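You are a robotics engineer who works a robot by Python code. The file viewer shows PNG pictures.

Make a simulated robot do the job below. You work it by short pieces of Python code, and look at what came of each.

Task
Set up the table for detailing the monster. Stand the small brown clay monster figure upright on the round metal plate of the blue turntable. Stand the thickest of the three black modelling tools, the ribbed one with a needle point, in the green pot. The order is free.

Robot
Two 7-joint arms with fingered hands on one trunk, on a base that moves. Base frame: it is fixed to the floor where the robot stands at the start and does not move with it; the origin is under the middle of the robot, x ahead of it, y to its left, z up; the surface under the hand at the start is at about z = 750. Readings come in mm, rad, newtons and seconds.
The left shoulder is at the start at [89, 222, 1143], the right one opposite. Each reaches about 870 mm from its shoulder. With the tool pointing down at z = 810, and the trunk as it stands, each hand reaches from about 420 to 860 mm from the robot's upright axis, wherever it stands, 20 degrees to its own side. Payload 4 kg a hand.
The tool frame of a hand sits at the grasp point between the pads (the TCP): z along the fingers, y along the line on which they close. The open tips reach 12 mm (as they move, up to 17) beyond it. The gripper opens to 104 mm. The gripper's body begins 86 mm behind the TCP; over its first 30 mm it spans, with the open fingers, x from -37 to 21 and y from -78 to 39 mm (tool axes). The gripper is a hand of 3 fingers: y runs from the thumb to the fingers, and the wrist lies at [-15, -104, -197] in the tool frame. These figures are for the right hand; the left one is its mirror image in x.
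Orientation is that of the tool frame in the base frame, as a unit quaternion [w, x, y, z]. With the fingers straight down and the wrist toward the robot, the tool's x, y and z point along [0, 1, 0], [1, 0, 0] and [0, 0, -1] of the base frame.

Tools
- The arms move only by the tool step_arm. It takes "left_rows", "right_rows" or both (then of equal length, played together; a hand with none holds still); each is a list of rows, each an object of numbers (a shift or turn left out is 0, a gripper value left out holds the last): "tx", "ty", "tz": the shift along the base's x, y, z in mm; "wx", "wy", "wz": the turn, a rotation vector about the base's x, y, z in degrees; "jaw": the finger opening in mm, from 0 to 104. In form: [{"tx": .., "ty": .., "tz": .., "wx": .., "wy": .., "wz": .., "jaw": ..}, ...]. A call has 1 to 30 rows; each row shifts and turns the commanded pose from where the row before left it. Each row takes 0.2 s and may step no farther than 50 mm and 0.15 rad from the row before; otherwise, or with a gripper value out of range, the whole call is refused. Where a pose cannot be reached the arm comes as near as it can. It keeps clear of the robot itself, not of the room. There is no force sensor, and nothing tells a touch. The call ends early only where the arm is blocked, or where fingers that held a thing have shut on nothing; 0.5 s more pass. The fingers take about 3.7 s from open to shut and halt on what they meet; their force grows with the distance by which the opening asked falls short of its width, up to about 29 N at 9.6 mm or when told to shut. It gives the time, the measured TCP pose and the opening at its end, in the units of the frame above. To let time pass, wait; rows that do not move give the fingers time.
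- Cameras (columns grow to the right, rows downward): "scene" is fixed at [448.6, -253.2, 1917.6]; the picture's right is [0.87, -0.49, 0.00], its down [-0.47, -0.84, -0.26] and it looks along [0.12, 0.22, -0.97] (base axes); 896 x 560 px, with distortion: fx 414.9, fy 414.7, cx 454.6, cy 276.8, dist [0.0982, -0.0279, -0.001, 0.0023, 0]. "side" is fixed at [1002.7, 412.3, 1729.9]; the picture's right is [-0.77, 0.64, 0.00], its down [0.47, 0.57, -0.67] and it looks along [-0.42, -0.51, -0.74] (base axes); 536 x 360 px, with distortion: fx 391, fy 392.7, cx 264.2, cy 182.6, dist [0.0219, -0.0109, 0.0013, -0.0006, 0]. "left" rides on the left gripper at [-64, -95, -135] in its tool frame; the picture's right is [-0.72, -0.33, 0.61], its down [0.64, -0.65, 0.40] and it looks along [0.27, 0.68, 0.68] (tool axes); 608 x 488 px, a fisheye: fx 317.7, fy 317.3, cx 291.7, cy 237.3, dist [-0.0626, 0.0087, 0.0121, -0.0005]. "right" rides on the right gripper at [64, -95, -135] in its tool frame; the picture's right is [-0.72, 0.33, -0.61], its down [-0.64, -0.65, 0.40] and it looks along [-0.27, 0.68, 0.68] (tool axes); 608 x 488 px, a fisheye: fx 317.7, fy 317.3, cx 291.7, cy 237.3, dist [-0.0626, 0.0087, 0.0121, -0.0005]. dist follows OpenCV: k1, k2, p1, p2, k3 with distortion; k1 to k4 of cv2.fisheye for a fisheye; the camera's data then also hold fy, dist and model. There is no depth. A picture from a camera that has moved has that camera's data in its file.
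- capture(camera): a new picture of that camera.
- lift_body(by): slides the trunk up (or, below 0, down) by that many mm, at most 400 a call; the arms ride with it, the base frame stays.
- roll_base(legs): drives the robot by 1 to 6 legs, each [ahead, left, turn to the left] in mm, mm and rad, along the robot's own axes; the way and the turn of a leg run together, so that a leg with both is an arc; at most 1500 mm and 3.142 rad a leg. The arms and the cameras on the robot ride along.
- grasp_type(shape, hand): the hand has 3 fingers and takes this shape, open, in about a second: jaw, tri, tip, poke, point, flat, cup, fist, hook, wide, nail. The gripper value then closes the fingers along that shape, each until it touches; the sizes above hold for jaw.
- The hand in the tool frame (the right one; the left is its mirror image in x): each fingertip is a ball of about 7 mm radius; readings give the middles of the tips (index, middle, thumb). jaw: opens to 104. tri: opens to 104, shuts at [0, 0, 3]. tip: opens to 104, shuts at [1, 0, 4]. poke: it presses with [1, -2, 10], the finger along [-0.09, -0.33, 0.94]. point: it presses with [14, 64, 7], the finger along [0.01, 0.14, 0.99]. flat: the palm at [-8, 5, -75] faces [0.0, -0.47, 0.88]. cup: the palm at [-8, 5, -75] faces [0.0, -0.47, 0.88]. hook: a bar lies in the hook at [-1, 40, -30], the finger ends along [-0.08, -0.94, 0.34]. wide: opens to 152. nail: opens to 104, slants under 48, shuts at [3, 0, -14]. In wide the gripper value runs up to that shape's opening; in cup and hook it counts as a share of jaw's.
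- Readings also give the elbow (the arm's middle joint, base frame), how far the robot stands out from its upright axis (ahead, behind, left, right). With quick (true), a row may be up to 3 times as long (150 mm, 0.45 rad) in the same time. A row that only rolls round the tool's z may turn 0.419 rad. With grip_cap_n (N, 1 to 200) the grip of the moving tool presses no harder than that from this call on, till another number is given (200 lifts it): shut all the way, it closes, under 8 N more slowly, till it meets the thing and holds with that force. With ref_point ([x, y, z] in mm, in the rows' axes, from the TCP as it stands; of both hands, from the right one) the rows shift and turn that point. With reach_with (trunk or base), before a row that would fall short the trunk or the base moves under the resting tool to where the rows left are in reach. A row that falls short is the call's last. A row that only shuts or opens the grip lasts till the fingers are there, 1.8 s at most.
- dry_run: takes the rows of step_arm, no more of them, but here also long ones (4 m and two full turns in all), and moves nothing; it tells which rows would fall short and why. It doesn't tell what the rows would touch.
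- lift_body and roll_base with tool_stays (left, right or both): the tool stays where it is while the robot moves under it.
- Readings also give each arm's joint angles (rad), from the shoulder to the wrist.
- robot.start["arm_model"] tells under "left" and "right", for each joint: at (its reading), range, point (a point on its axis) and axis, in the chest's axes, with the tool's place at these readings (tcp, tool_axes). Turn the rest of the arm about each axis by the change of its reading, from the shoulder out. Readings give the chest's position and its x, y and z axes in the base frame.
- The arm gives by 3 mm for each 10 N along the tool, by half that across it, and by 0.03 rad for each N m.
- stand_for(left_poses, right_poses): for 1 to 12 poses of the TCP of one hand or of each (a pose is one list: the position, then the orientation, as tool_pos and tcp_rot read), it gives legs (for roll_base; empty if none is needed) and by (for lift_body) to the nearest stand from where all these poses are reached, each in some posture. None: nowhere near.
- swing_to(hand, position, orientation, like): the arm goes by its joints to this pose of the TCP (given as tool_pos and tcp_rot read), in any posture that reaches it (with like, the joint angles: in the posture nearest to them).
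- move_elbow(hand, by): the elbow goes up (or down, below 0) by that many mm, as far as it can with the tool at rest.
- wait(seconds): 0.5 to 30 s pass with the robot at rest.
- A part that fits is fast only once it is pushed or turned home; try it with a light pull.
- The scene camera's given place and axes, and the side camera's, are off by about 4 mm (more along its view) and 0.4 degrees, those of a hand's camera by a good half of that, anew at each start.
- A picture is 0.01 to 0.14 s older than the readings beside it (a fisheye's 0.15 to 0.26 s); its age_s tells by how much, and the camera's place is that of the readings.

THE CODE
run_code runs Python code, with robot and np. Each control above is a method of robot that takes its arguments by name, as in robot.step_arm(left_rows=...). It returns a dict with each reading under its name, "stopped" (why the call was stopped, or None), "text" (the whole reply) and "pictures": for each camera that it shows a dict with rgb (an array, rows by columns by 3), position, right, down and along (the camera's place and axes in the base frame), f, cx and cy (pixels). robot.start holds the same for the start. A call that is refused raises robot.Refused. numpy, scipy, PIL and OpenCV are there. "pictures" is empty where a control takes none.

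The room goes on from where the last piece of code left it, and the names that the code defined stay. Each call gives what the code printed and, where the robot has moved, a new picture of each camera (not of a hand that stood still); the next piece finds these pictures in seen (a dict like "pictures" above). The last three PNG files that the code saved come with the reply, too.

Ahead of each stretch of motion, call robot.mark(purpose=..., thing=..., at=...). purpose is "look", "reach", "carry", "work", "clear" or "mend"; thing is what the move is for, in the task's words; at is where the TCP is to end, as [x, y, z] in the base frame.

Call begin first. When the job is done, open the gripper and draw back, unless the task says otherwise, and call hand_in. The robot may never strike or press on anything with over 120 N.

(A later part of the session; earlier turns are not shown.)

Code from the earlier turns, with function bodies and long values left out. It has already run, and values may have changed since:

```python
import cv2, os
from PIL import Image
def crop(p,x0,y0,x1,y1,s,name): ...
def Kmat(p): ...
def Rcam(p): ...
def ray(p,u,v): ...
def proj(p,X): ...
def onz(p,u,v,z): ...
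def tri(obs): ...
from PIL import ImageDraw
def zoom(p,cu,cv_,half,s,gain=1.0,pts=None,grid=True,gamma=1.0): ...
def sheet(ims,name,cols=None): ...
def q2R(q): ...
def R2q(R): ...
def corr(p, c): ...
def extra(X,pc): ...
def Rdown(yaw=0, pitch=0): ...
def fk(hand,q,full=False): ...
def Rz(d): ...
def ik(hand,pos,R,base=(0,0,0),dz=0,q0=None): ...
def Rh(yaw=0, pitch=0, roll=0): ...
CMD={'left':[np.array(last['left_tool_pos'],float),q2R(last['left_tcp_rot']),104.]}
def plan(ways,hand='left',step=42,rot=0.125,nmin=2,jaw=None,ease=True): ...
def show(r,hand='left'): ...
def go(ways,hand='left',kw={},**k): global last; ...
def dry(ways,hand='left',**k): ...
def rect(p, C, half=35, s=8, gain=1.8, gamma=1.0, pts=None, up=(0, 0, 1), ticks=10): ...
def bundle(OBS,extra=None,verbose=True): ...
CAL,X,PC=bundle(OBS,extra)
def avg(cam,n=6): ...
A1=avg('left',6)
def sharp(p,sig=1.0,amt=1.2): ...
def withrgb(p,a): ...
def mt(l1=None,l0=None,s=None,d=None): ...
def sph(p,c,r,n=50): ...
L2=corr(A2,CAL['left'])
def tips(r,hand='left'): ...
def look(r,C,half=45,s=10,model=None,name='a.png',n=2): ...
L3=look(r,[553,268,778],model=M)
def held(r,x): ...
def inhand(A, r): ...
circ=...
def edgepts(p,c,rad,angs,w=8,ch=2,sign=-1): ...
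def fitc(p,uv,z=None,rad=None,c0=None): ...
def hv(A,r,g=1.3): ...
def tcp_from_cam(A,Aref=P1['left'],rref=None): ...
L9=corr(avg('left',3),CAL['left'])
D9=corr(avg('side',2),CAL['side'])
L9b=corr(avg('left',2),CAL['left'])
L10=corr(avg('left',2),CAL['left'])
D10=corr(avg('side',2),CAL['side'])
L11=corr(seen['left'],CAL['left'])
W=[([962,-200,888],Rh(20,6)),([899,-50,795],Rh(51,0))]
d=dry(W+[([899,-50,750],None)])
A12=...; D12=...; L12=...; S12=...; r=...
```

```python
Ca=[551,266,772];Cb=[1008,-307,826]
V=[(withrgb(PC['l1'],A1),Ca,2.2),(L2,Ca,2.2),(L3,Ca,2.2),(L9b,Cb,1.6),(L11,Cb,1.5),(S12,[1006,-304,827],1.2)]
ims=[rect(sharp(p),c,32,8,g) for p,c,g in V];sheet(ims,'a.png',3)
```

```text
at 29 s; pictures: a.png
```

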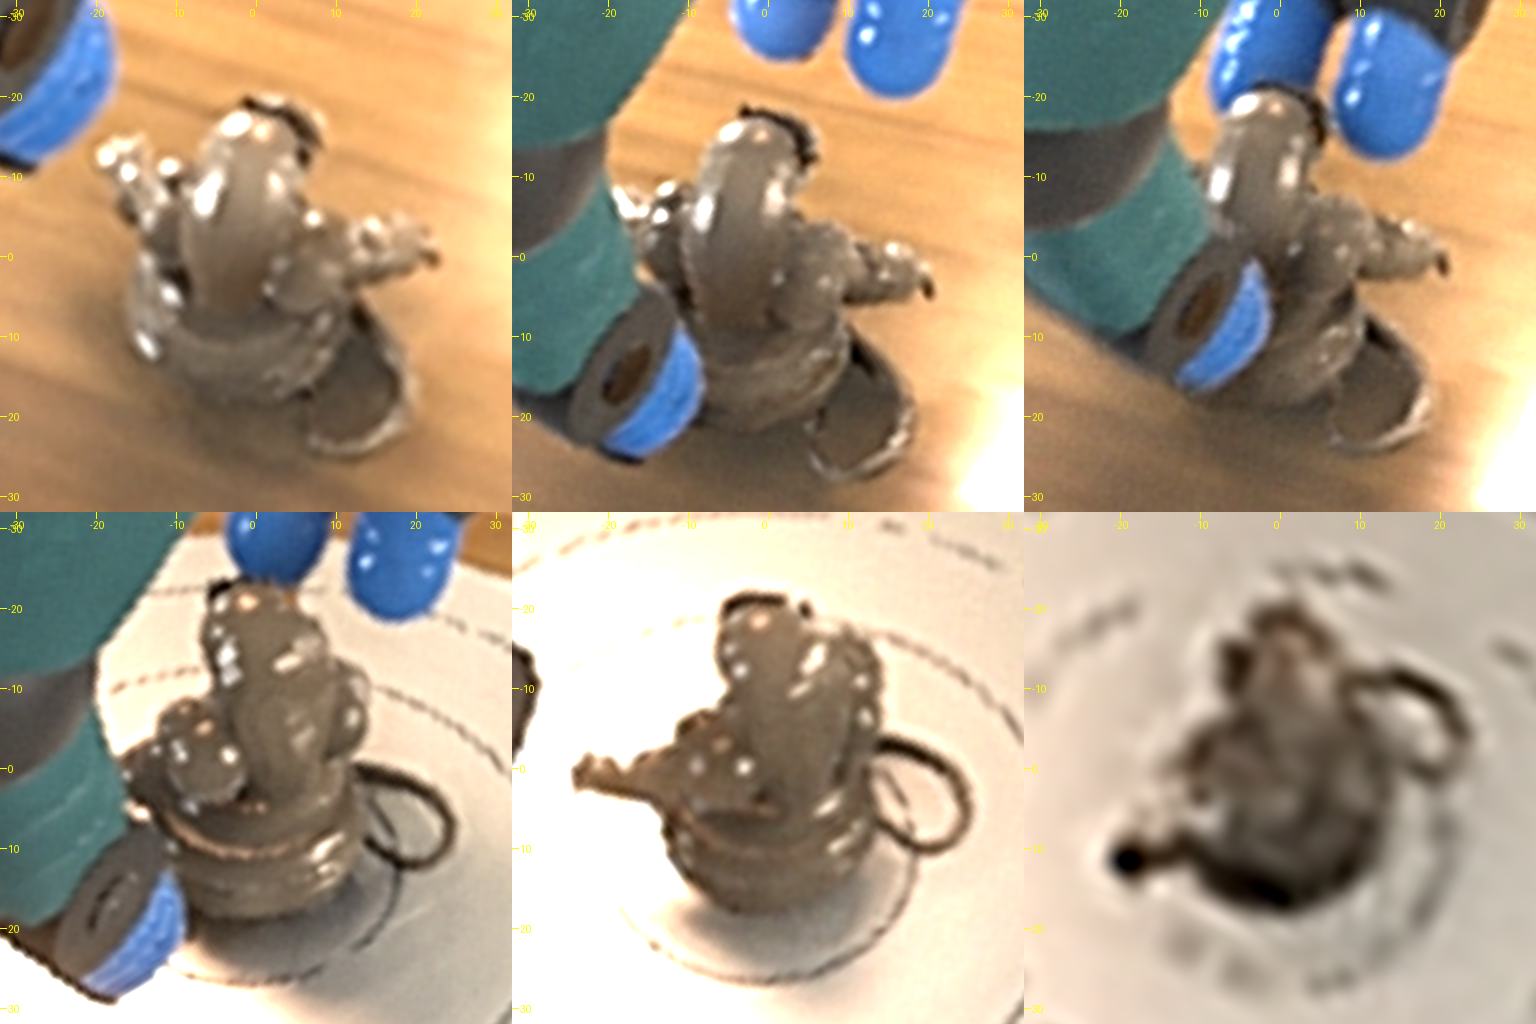

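```python
def px(i,x,y): return ims[i].topix(x-512*(i%3),y-512*(i//3))
def shifted(p,d): q=dict(p);q['position']=p['position']+np.array(d);return q
for nm,p in(('L9b',L9b),('L11',L11)):
    c=np.array([1005,-307,810.]);print(nm,fitc(p,edgepts(p,c,75,list(range(-200,10,5))),rad=74.8,c0=c))
print('before: tail end',tri([(V[0][0],*px(0,360,452)),(L2,*px(1,860,472))]),'claw',tri([(V[0][0],*px(0,432,258)),(L2,*px(1,928,290))]),'mouth',tri([(V[0][0],*px(0,247,102)),(L2,*px(1,745,110))]))
print('after: tail end',tri([(L9b,*px(3,440,852)),(L11,*px(4,958,840))]),'mouth',tri([(L9b,*px(3,215,590)),(L11,*px(4,728,608))]))
off=np.array([-3,3.5,1.5])
imD=rect(sharp(D12),[1004,-304,825.4],34,7,1.3)
La,Lb=shifted(L9b,off),shifted(L11,off)
print('left hand',tri([(Lb,*px(4,582,775)),(S12,*px(5,1128,860)),(D12,*imD.topix(1228-952,360))]))
print('snout',tri([(La,*px(3,255,583)),(Lb,*px(4,765,598)),(S12,*px(5,1283,608)),(D12,*imD.topix(1080-952,195))]))
print('right hand',tri([(Lb,*px(4,850,632)),(D12,*imD.topix(1030-952,218))]))
print('tail',tri([(La,*px(3,440,852)),(Lb,*px(4,958,840)),(S12,*px(5,1458,760))]))
# tool
imT=rect(sharp(L12),[885,-38,775],85,6,1.8)
for z in(758,760,762):
    print(z,'neck',onz(L12,*imT.topix(707,684),z),'tip',onz(L12,*imT.topix(900,817),z),'mid',onz(L12,*imT.topix(560,583),z),'tileA',onz(L12,*imT.topix(908,432),z))
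sheet([zoom(A12,320,215,16,12,1.3),zoom(A12,355,93,16,12,1.3),zoom(A12,260,118,16,12,1.3)],'b.png')
def ortho(p,C,ex,hw,hh,s,gain=1.8,pts=None):
    ex=np.array(ex,float);ey=np.cross([0,0,1],ex);U,Vv=np.meshgrid((np.arange(2*hw*s)+.5)/s-hw,hh-(np.arange(2*hh*s)+.5)/s)
    uv=proj(p,(np.array(C)+U[...,None]*ex+Vv[...,None]*ey).reshape(-1,3)).reshape(*U.shape,2).astype(np.float32)
    im=Image.fromarray(np.clip(cv2.remap(p['rgb'].astype(np.float32),uv[...,0],uv[...,1],cv2.INTER_CUBIC)*gain,0,255).astype(np.uint8));d=ImageDraw.Draw(im)
    for t_ in range(-(hw//10)*10,hw+1,10): d.line([(t_+hw)*s,0,(t_+hw)*s,8],fill='yellow');d.text(((t_+hw)*s-6,9),str(t_),fill='yellow')
    for t_ in range(-(hh//5)*5,hh+1,5): d.line([0,(hh-t_)*s,8,(hh-t_)*s],fill='yellow');d.text((10,(hh-t_)*s-5),str(t_),fill='yellow')
    return im
ax=X['neck']-X['butt'];ax[2]=0;ax/=np.linalg.norm(ax);print(ax)
sheet([ortho(p,X['butt']+75*ax,ax,85,18,7,2.2) for p in(L12,L11,PC['s0'],PC['d0'])],'a.png',1)
```

```text
L9b ([1004.97, -307.04, 810.97], 0.24, 40)
L11 ([1005.38, -307.5, 811.18], 0.22, 42)
before: tail end (array([546.9, 249.5, 741.5]), [1.0, 1.0]) claw (array([574.9, 251.2, 749.6]), [0.5, 0.5]) mouth (array([565.3, 275. , 781.8]), [0.6, 0.6])
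after: tail end (array([1015.2, -330.2,  814. ]), [0.4, 0.4]) mouth (array([1012.5, -299.7,  848.3]), [0.1, 0.1])
left hand (array([ 997.2, -282.8,  824. ]), [1.6, 1.5, 1.4])
snout (array([1018.6, -299.6,  844.2]), [2.6, 2.3, 6.0, 2.3])
right hand (array([1027.3, -304.9,  829.6]), [0.6, 0.6])
tail (array([1010.3, -327.1,  817.6]), [0.3, 0.7, 0.4])
758 neck [918.1 -60.6 758. ] tip [945.8 -83.4 758. ] mid [893.9 -40.7 758. ] tileA [961.9  -3.4 758. ]
760 neck [917.8 -61.8 760. ] tip [945.2 -84.3 760. ] mid [893.8 -42.1 760. ] tileA [961.   -5.2 760. ]
762 neck [917.4 -63.  762. ] tip [944.5 -85.2 762. ] mid [893.7 -43.5 762. ] tileA [960.1  -7.1 762. ]
[ 0.8 -0.6  0. ]
at 29 s; pictures: b.png, a.png
```

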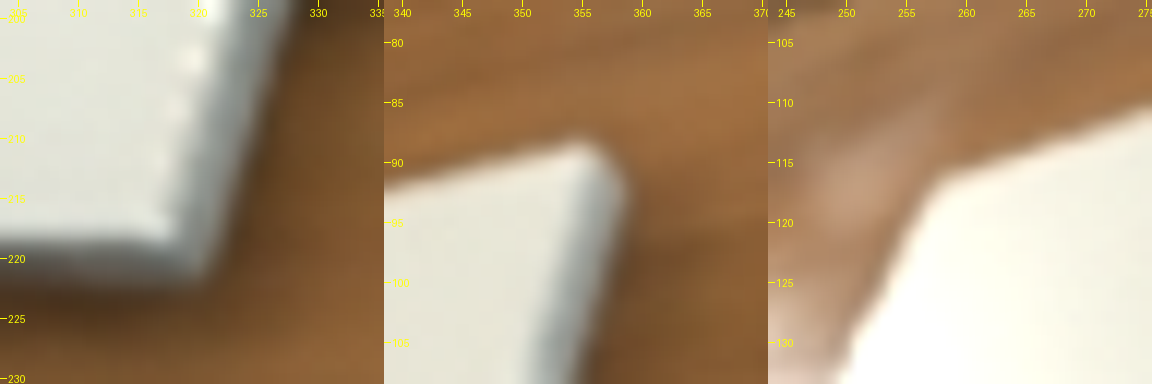

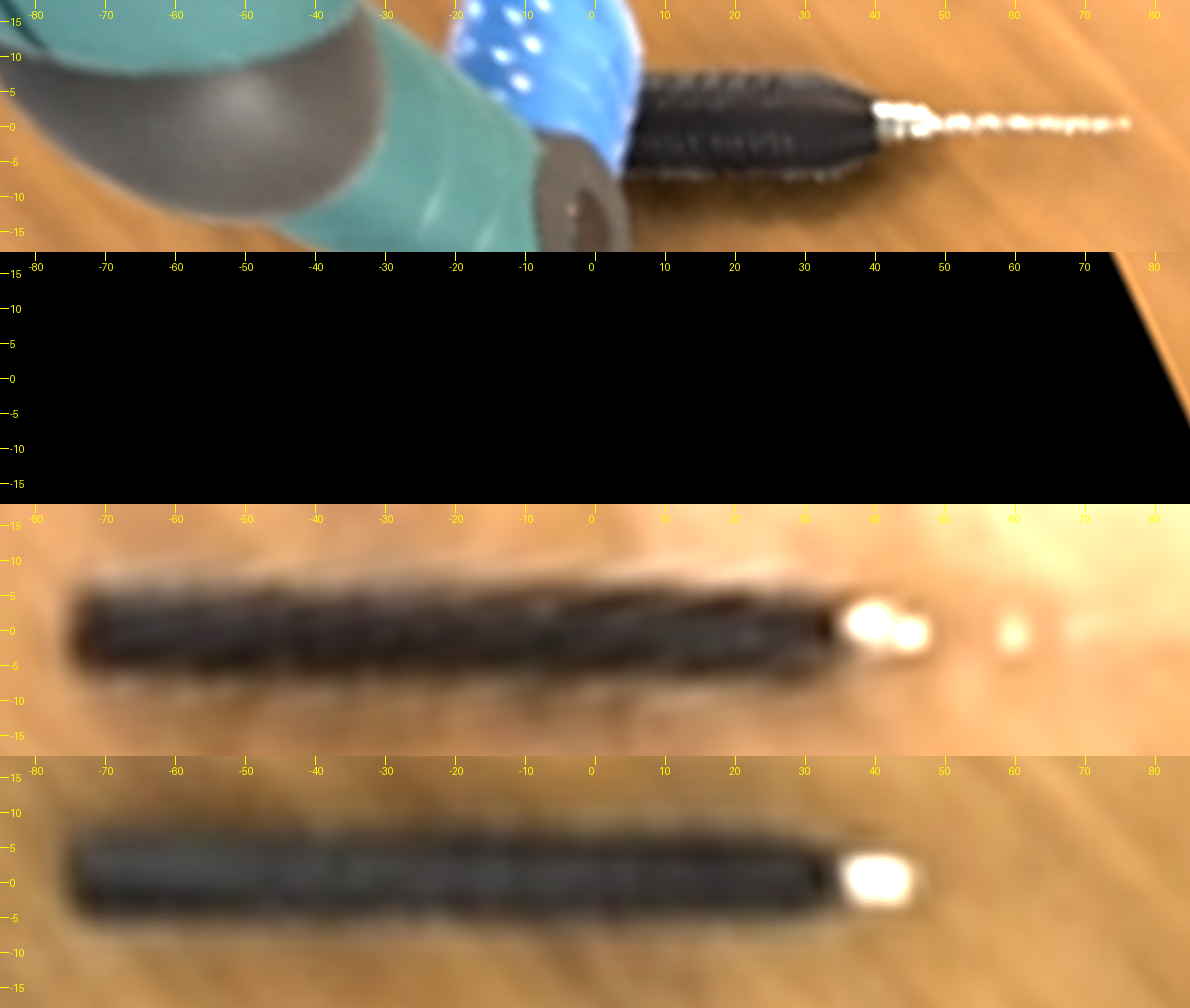

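```python
robot.mark(purpose='reach',thing='thick ribbed black modelling tool with a needle point',at=[902,-49.5,749])
rows=[dict(tx=1.5,ty=.3,tz=-10),dict(tx=1.5,ty=.2,tz=-14),dict(tz=-11),dict(tz=-7),dict(tz=-4)]
r=r13=last=robot.step_arm(left_rows=rows);CMD['left'][0]=CMD['left'][0]+[3,.5,-46];show(r)
A13=avg('left',3);L13=corr(A13,CAL['left']);D13=corr(avg('side',2),CAL['side']);print(tips(r),tcp_from_cam(A13)[0],tcp_from_cam(A12)[0])
sheet([rect(sharp(L13),[902,-50,763],45,7,1.8,pts=[('yellow',sph(L13,t_,7)) for t_ in tips(r)]),rect(sharp(D13),[899,-48,770],45,7,1.8)],'a.png')
sheet([ortho(p,X['butt']+95*ax,ax,65,25,8,2.2) for p in(L12,L13)],'b.png',1)
```

```text
stopped None t 29.9 pos [901.4, -46.6, 748.1] cmd [902.  -49.5 749. ] rot err [0.07, -0.15, 0.1] gap 23.3
 tips [[-1.9, 18.0, -13.1], [8.8, -4.0, -47.0], [-1.7, -19.7, -15.7]] q [-0.667, 0.974, 0.927, 0.724, 0.532, -1.089, 1.182] elbow [506.9, -117.6, 1014.4] base [21.1, -219.6, -1.51] chest [26.5, -223.9, 1130.2]
[[914.1 -33.8 761.2]
 [891.9 -44.2 795.1]
 [890.3 -63.  763.8]] [901.3 -47.3 748.5] [898.5 -48.7 795.1]
at 30 s; pictures: scene, left, side, a.png, b.png
```

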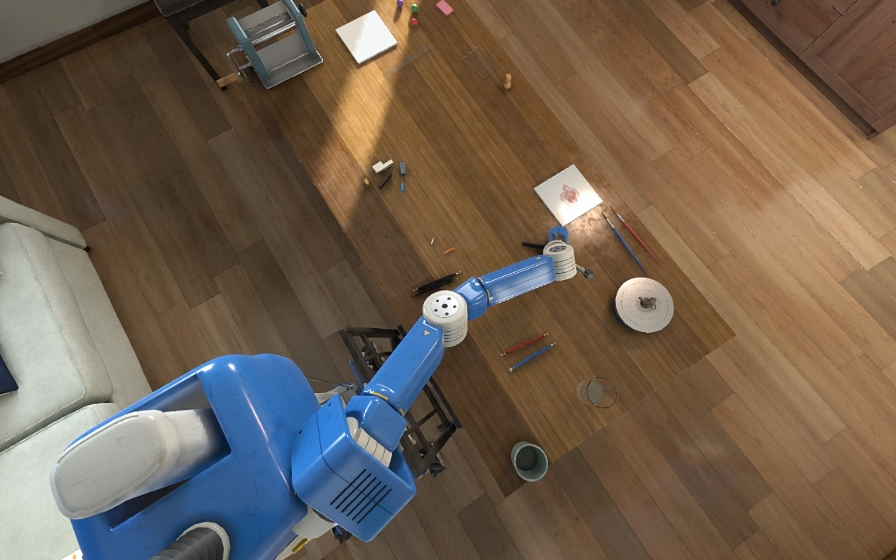

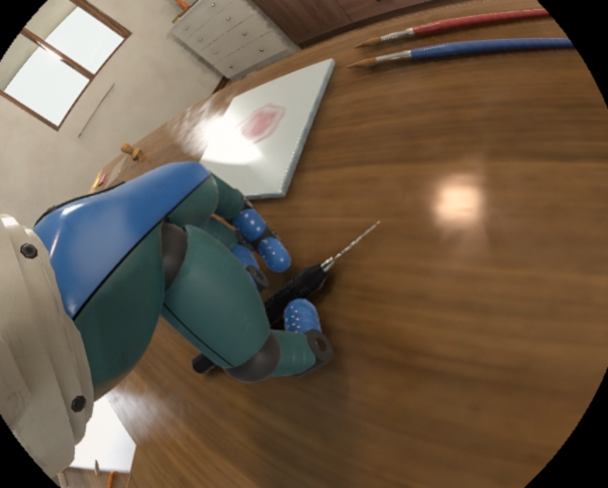

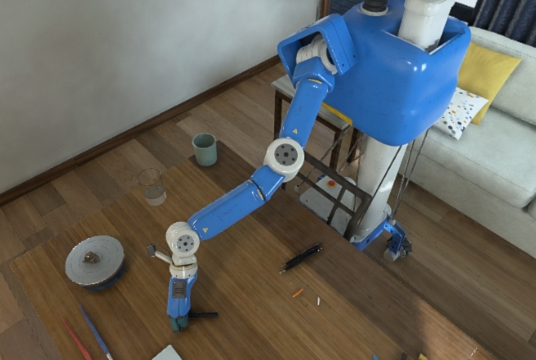

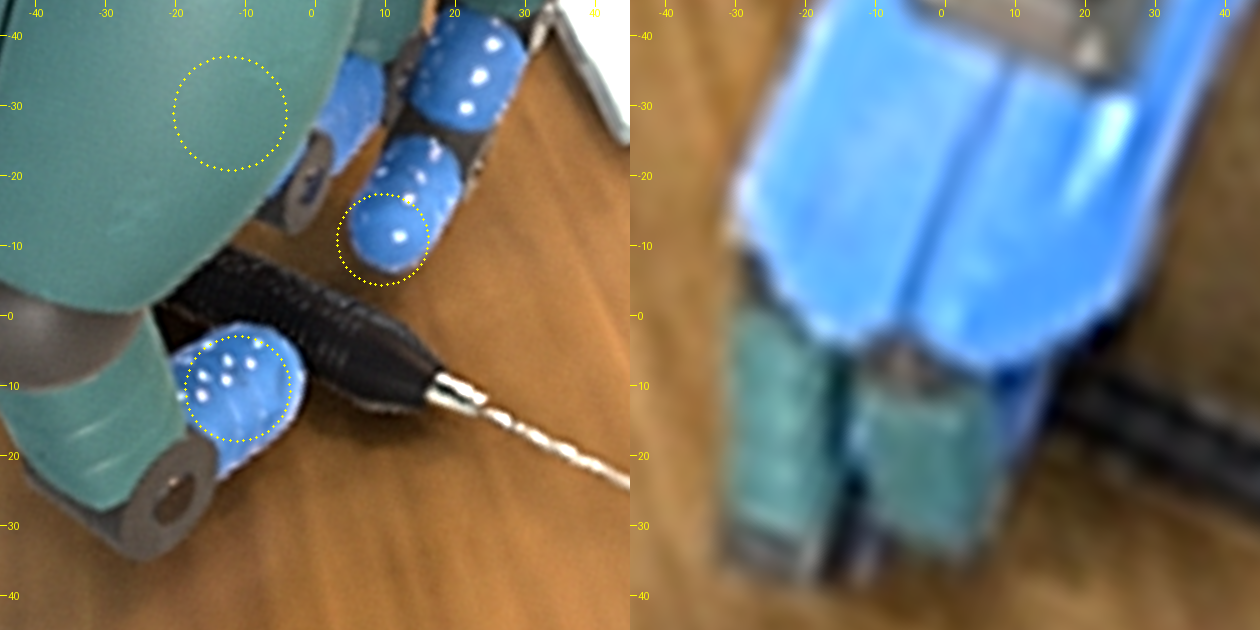

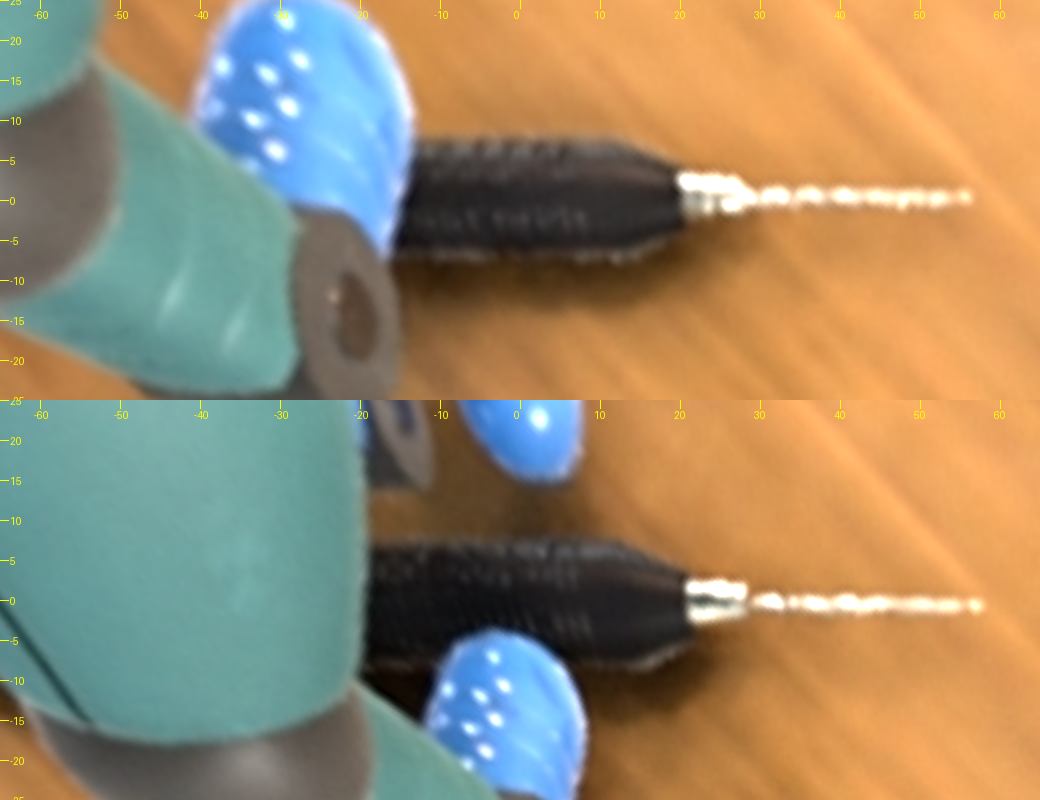

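```python
rows=[dict(tx=-.3,ty=-1.2,tz=-2),dict(tz=-1.5)]
r=r14=last=robot.step_arm(left_rows=rows);CMD['left'][0]=CMD['left'][0]+[-.3,-1.2,-3.5];show(r)
A14=avg('left',2);L14=corr(A14,CAL['left']);print(tips(r),tcp_from_cam(A14)[0])
sheet([ortho(p,X['butt']+95*ax,ax,65,28,8,2.2) for p in(L13,L14)],'b.png',1)
```

```text
stopped None t 30.6 pos [901.0, -50.2, 745.3] cmd [901.7 -50.7 745.5] rot err [-0.04, -0.11, 0.1] gap 23.3
 tips [[-1.9, 18.0, -13.1], [8.8, -4.0, -47.0], [-1.7, -19.7, -15.7]] q [-0.658, 0.974, 0.92, 0.719, 0.527, -1.086, 1.187] elbow [507.9, -119.6, 1009.7] base [21.1, -219.6, -1.51] chest [26.4, -223.9, 1130.2]
[[913.8 -37.4 758.4]
 [891.6 -47.8 792.3]
 [889.9 -66.6 761. ]] [901.8 -53.1 745.9]
at 31 s; pictures: scene, left, side, b.png
```

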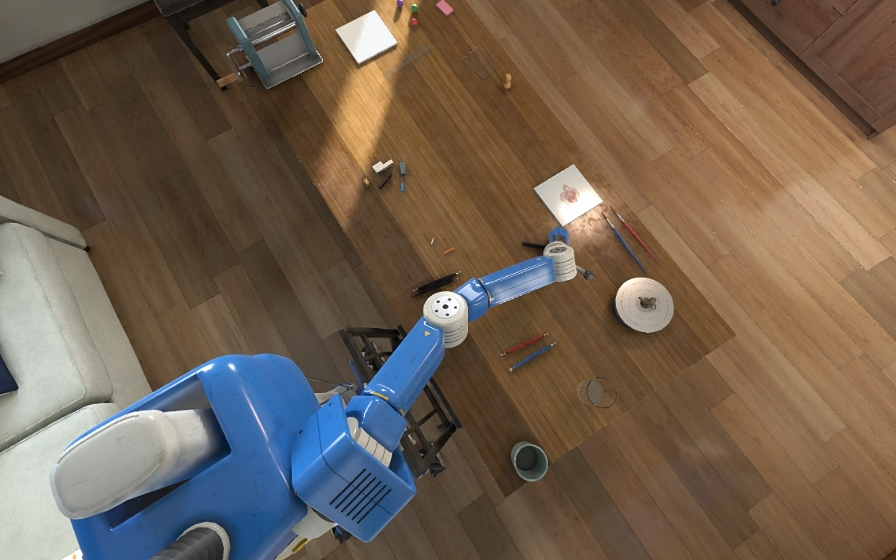

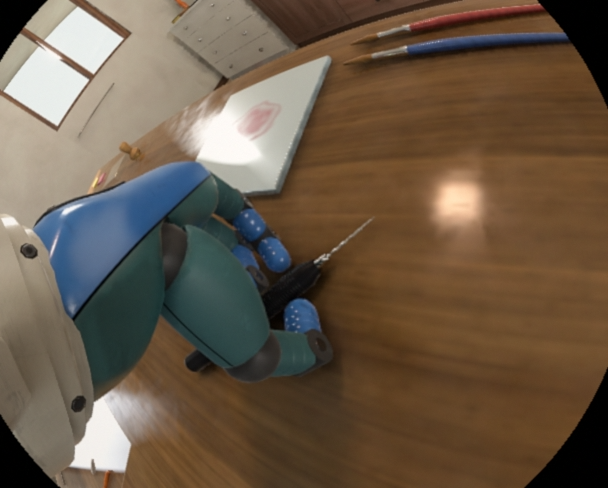

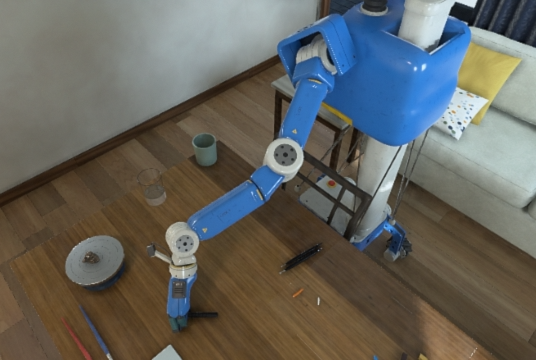

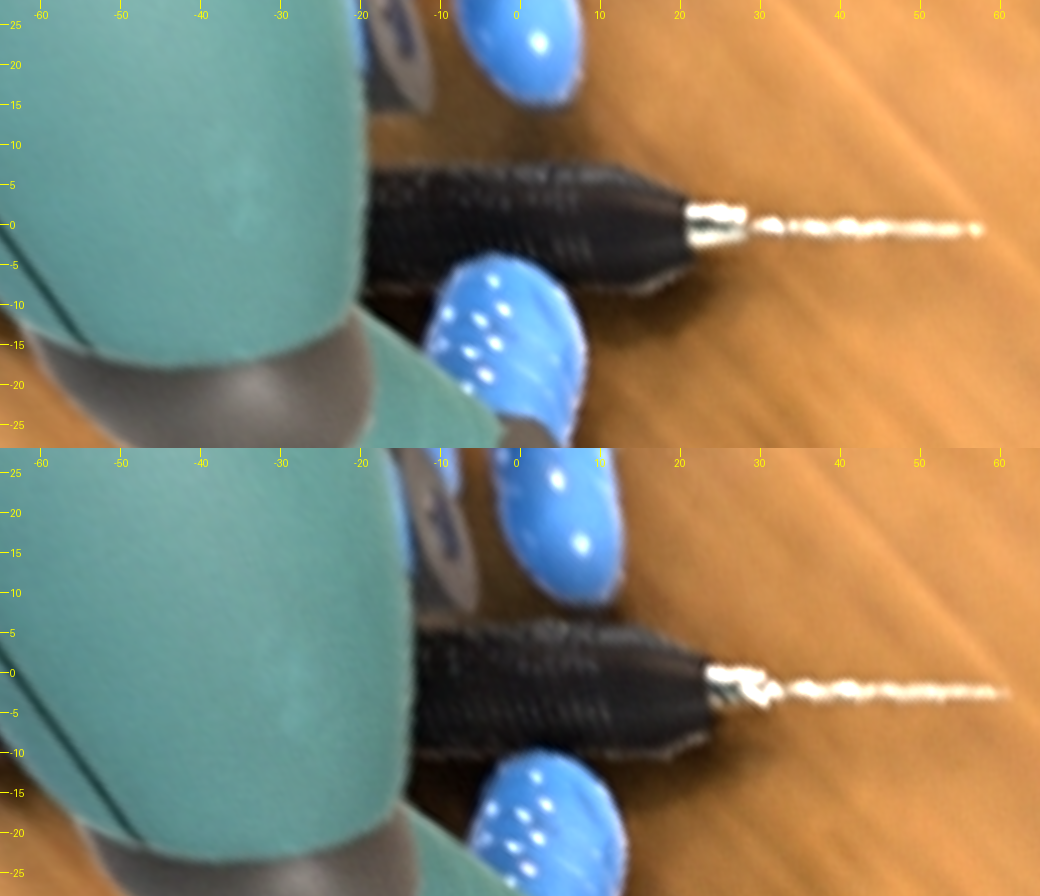

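```python
sheet([ortho(p,X['butt']+65*ax,ax,80,16,8,2.6) for p in(L13,L14,PC['s0'],PC['d0'],PC['r0'],PC['l0'])],'a.png',1)
sheet([zoom(A13,283,194,16,12,1.3),zoom(A13,331,62,16,12,1.3),zoom(A13,231,93,16,12,1.3)],'b.png')
print(L13['position'],L14['position'],(L13['position']-X['butt'])@ax)
for z in(754,757,760):
    a,b=onz(L12,318.3,218.8,z),onz(L12,355.6,88.3,z);print(z,a,b,np.linalg.norm(a-b))
print([ (z,onz(L12,320.4,222.3,z)) for z in(752,754,756)],onz(L12,318.3,218.8,760))
```

```text
[ 890.9 -160.8  884.5] [ 891.1 -166.2  882.2] 156.77786130504128
754 [963.9  -1.2 754. ] [1115.4   11.6  754. ] 152.08292381782337
757 [962.6  -3.9 757. ] [1111.5    8.7  757. ] 149.50651384827475
760 [961.3  -6.7 760. ] [1107.7    5.7  760. ] 146.93010387872627
[(752, array([961.9,  -2.8, 752. ])), (754, array([961.1,  -4.6, 754. ])), (756, array([960.2,  -6.4, 756. ]))] [961.3  -6.7 760. ]
at 31 s; pictures: a.png, b.png
```

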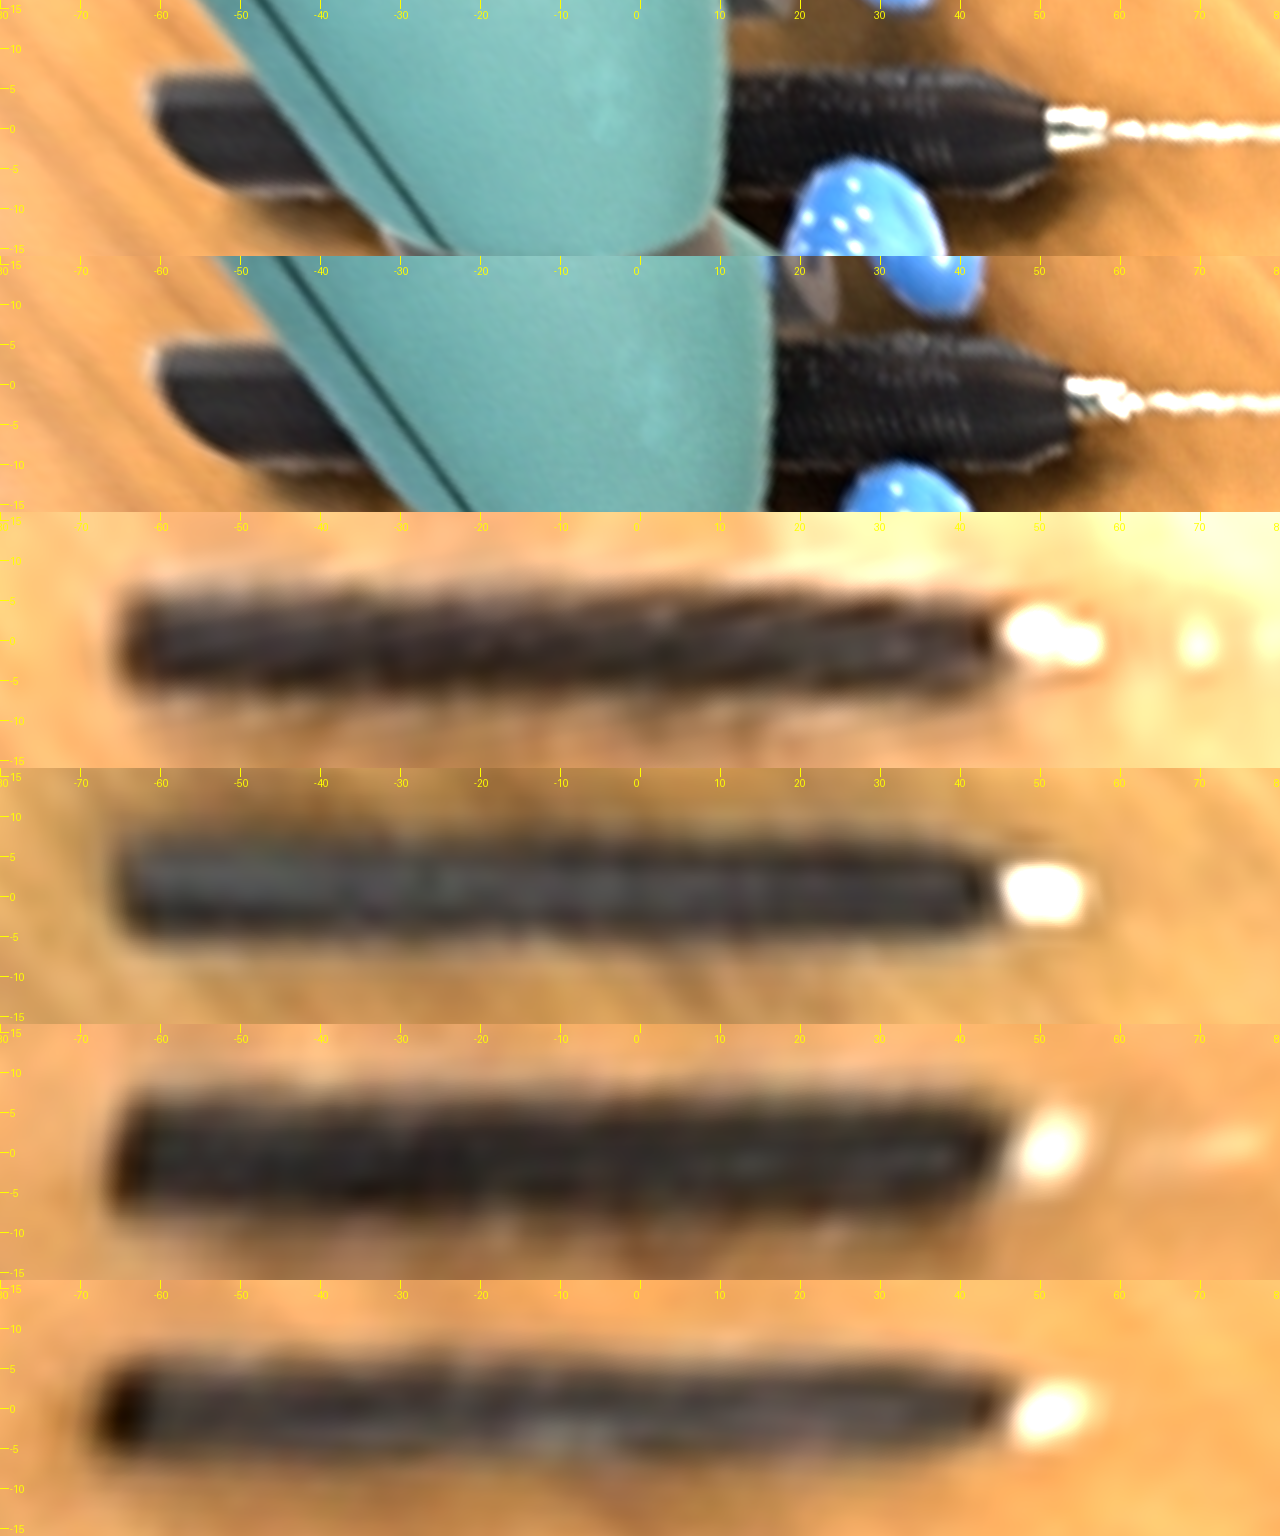

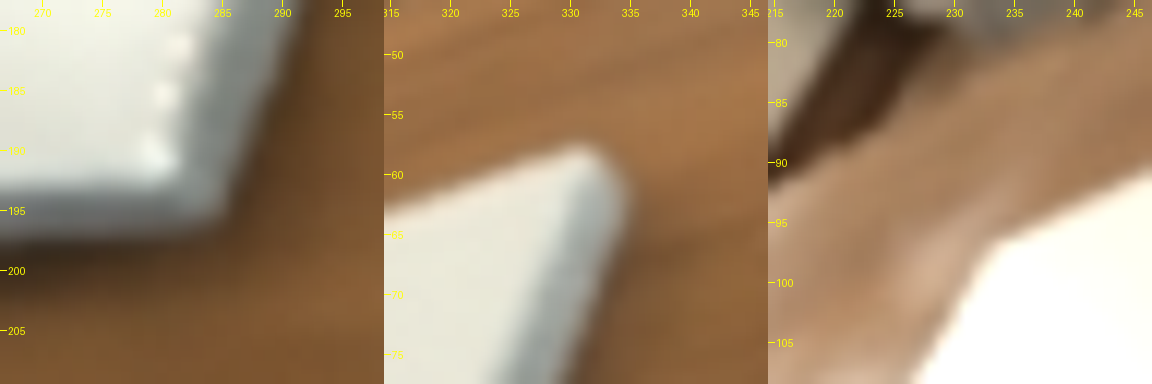

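```python
robot.mark(purpose='reach',thing='thick ribbed black modelling tool with a needle point',at=[902,-47,741])
rows=[dict(tx=.4,ty=2.5,tz=-1),dict(ty=1.2,tz=-2),dict(tz=-1.5)]
r=r15=last=robot.step_arm(left_rows=rows);CMD['left'][0]=CMD['left'][0]+[.4,3.7,-4.5];show(r)
A15=avg('left',2);L15=corr(A15,CAL['left']);print(tips(r),tcp_from_cam(A15)[0])
Cg=np.array([903,-47.7,757.])
sheet([ortho(p,Cg,ax,65,28,8,2.2) for p in(L13,L15)],'b.png',1)
```

```text
stopped None t 31.6 pos [901.8, -47.2, 743.0] cmd [902.1 -47.  741. ] rot err [0.03, -0.25, 0.1] gap 23.8
 tips [[-1.9, 18.0, -13.1], [8.8, -4.0, -47.0], [-1.6, -20.2, -14.5]] q [-0.649, 0.977, 0.918, 0.693, 0.525, -1.068, 1.176] elbow [509.4, -121.8, 1011.4] base [21.1, -219.6, -1.51] chest [23.9, -224.1, 1130.4]
[[914.5 -34.4 756.2]
 [892.2 -44.8 790. ]
 [890.3 -63.9 757.4]] [901.9 -47.6 742.7]
at 32 s; pictures: scene, left, side, b.png
```

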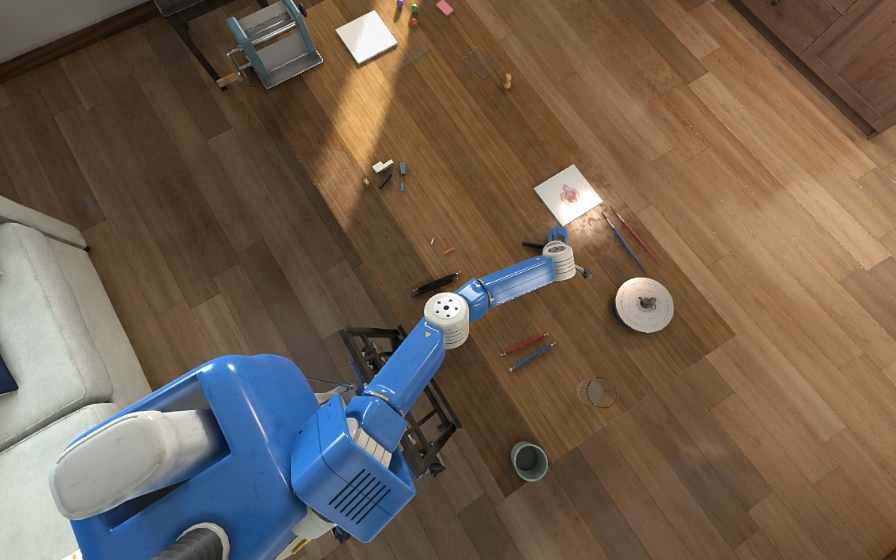

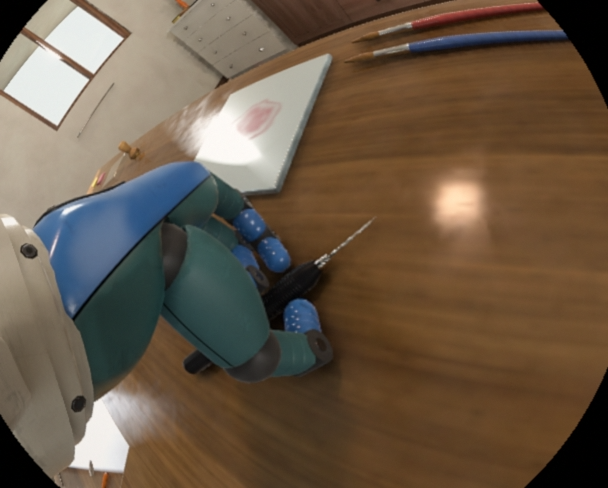

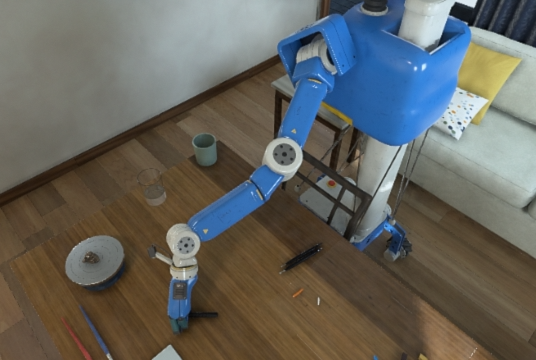

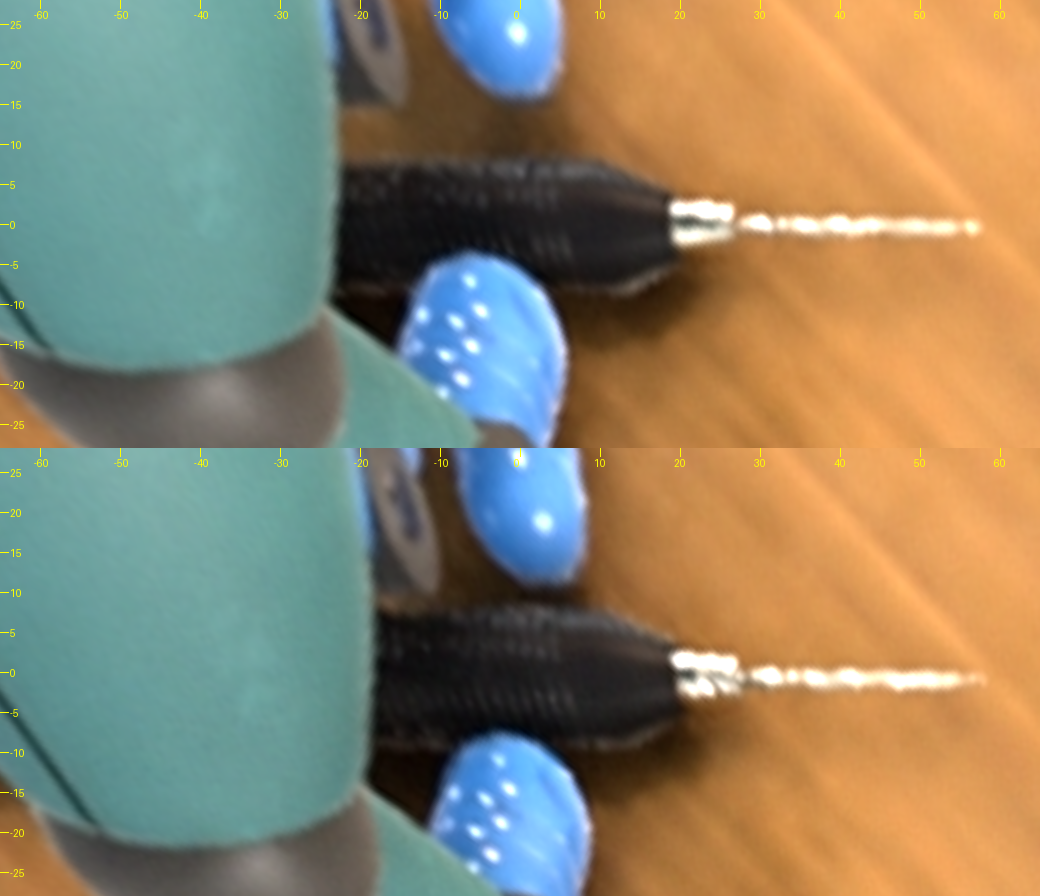

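```python
r=r16=last=robot.step_arm(left_rows=[dict(jaw=0)]*5,grip_cap_n=5);show(r)
A16=avg('left',2);L16=corr(A16,CAL['left']);print(tips(r),tcp_from_cam(A16)[0])
sheet([rect(sharp(p),Cg,50,7,1.9,pts=[('yellow',sph(p,t_,7)) for t_ in tips(q)]) for p,q in((L15,r15),(L16,r16))],'a.png')
```

```text
stopped None t 34.1 pos [901.6, -47.0, 744.6] cmd [902.1 -47.  741. ] rot err [0.07, -0.15, -0.01] gap 7.7
 tips [[-3.9, 7.0, -14.2], [8.4, -2.6, -55.5], [-2.5, -16.1, -14.7]] q [-0.651, 0.976, 0.918, 0.696, 0.525, -1.068, 1.176] elbow [509.1, -121.0, 1011.1] base [21.1, -219.7, -1.51] chest [23.5, -224.4, 1130.4]
[[909.  -44.  758.8]
 [893.3 -43.8 800.1]
 [893.4 -61.1 759.3]] [901.2 -47.9 744.5]
at 34 s; pictures: scene, left, side, a.png
```

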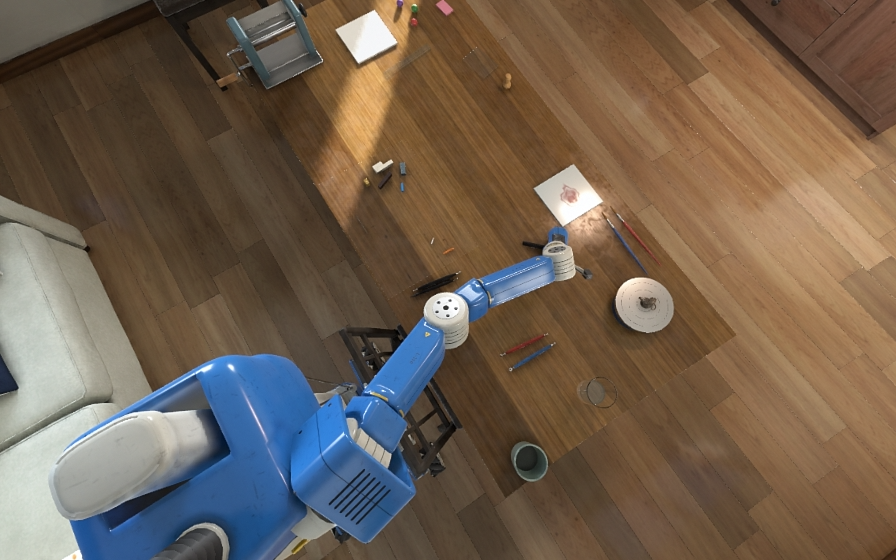

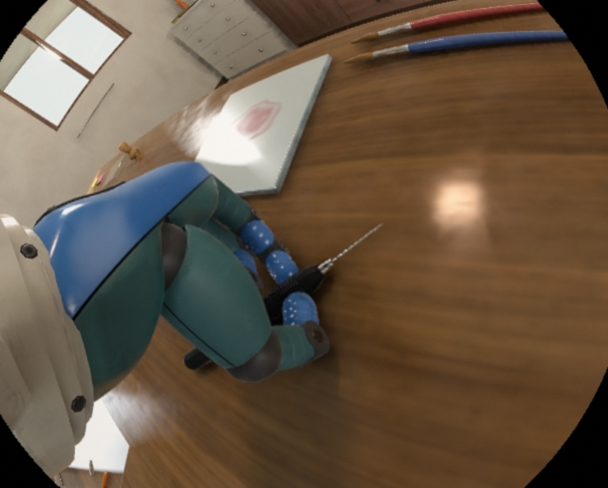

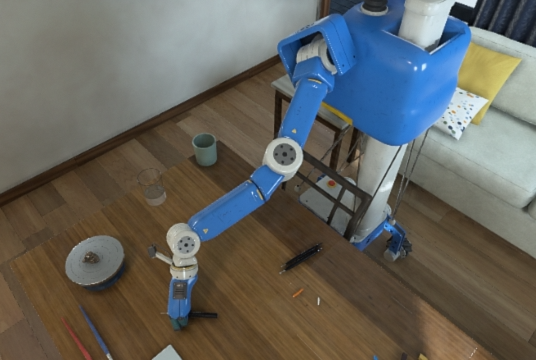

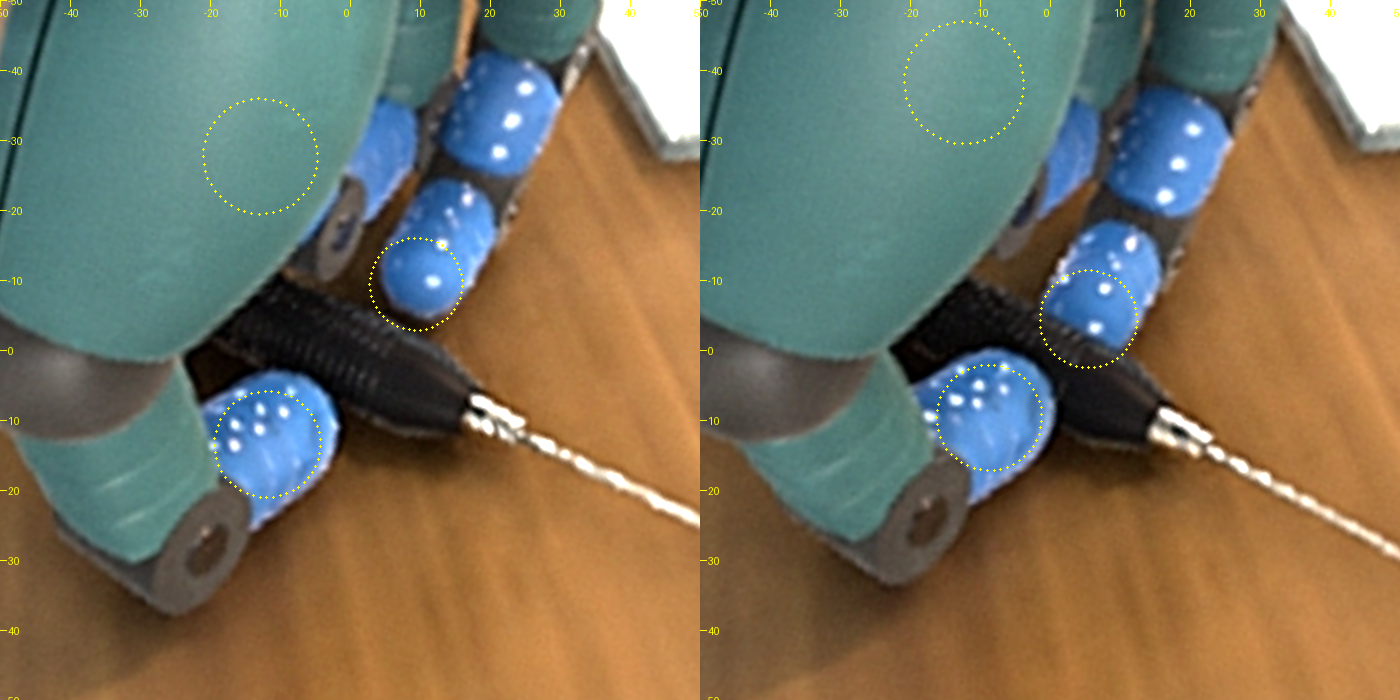

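```python
robot.mark(purpose='carry',thing='thick ribbed black modelling tool with a needle point',at=[902,-47,781])
r=r17=last=robot.step_arm(left_rows=[dict(tz=8)]*5);CMD['left'][0]=CMD['left'][0]+[0,0,40];show(r)
A17=avg('left',2);L17=corr(A17,CAL['left']);D17=corr(avg('side',2),CAL['side']);print(tips(r),tcp_from_cam(A17)[0])
c=tips(r)[[0,2]].mean(0)
sheet([rect(sharp(L17),c,60,6,1.9,pts=[('yellow',sph(L17,t_,7)) for t_ in tips(r)]),rect(sharp(D17),c-30*ax,90,4,1.8)],'a.png')
```

```text
stopped None t 35.5 pos [901.3, -45.8, 781.8] cmd [902.1 -47.  781. ] rot err [0.11, -0.04, -0.01] gap 7.0
 tips [[-3.5, 8.1, -12.4], [7.8, -2.2, -55.5], [-2.5, -16.1, -14.7]] q [-0.738, 0.976, 0.979, 0.819, 0.559, -1.164, 1.182] elbow [503.9, -103.2, 1025.5] base [21.1, -219.6, -1.51] chest [25.5, -224.4, 1131.2]
[[909.1 -41.7 794.2]
 [893.8 -42.7 837.3]
 [893.1 -59.9 796.5]] [899.8 -47.7 782. ]
at 36 s; pictures: scene, left, side, a.png
```

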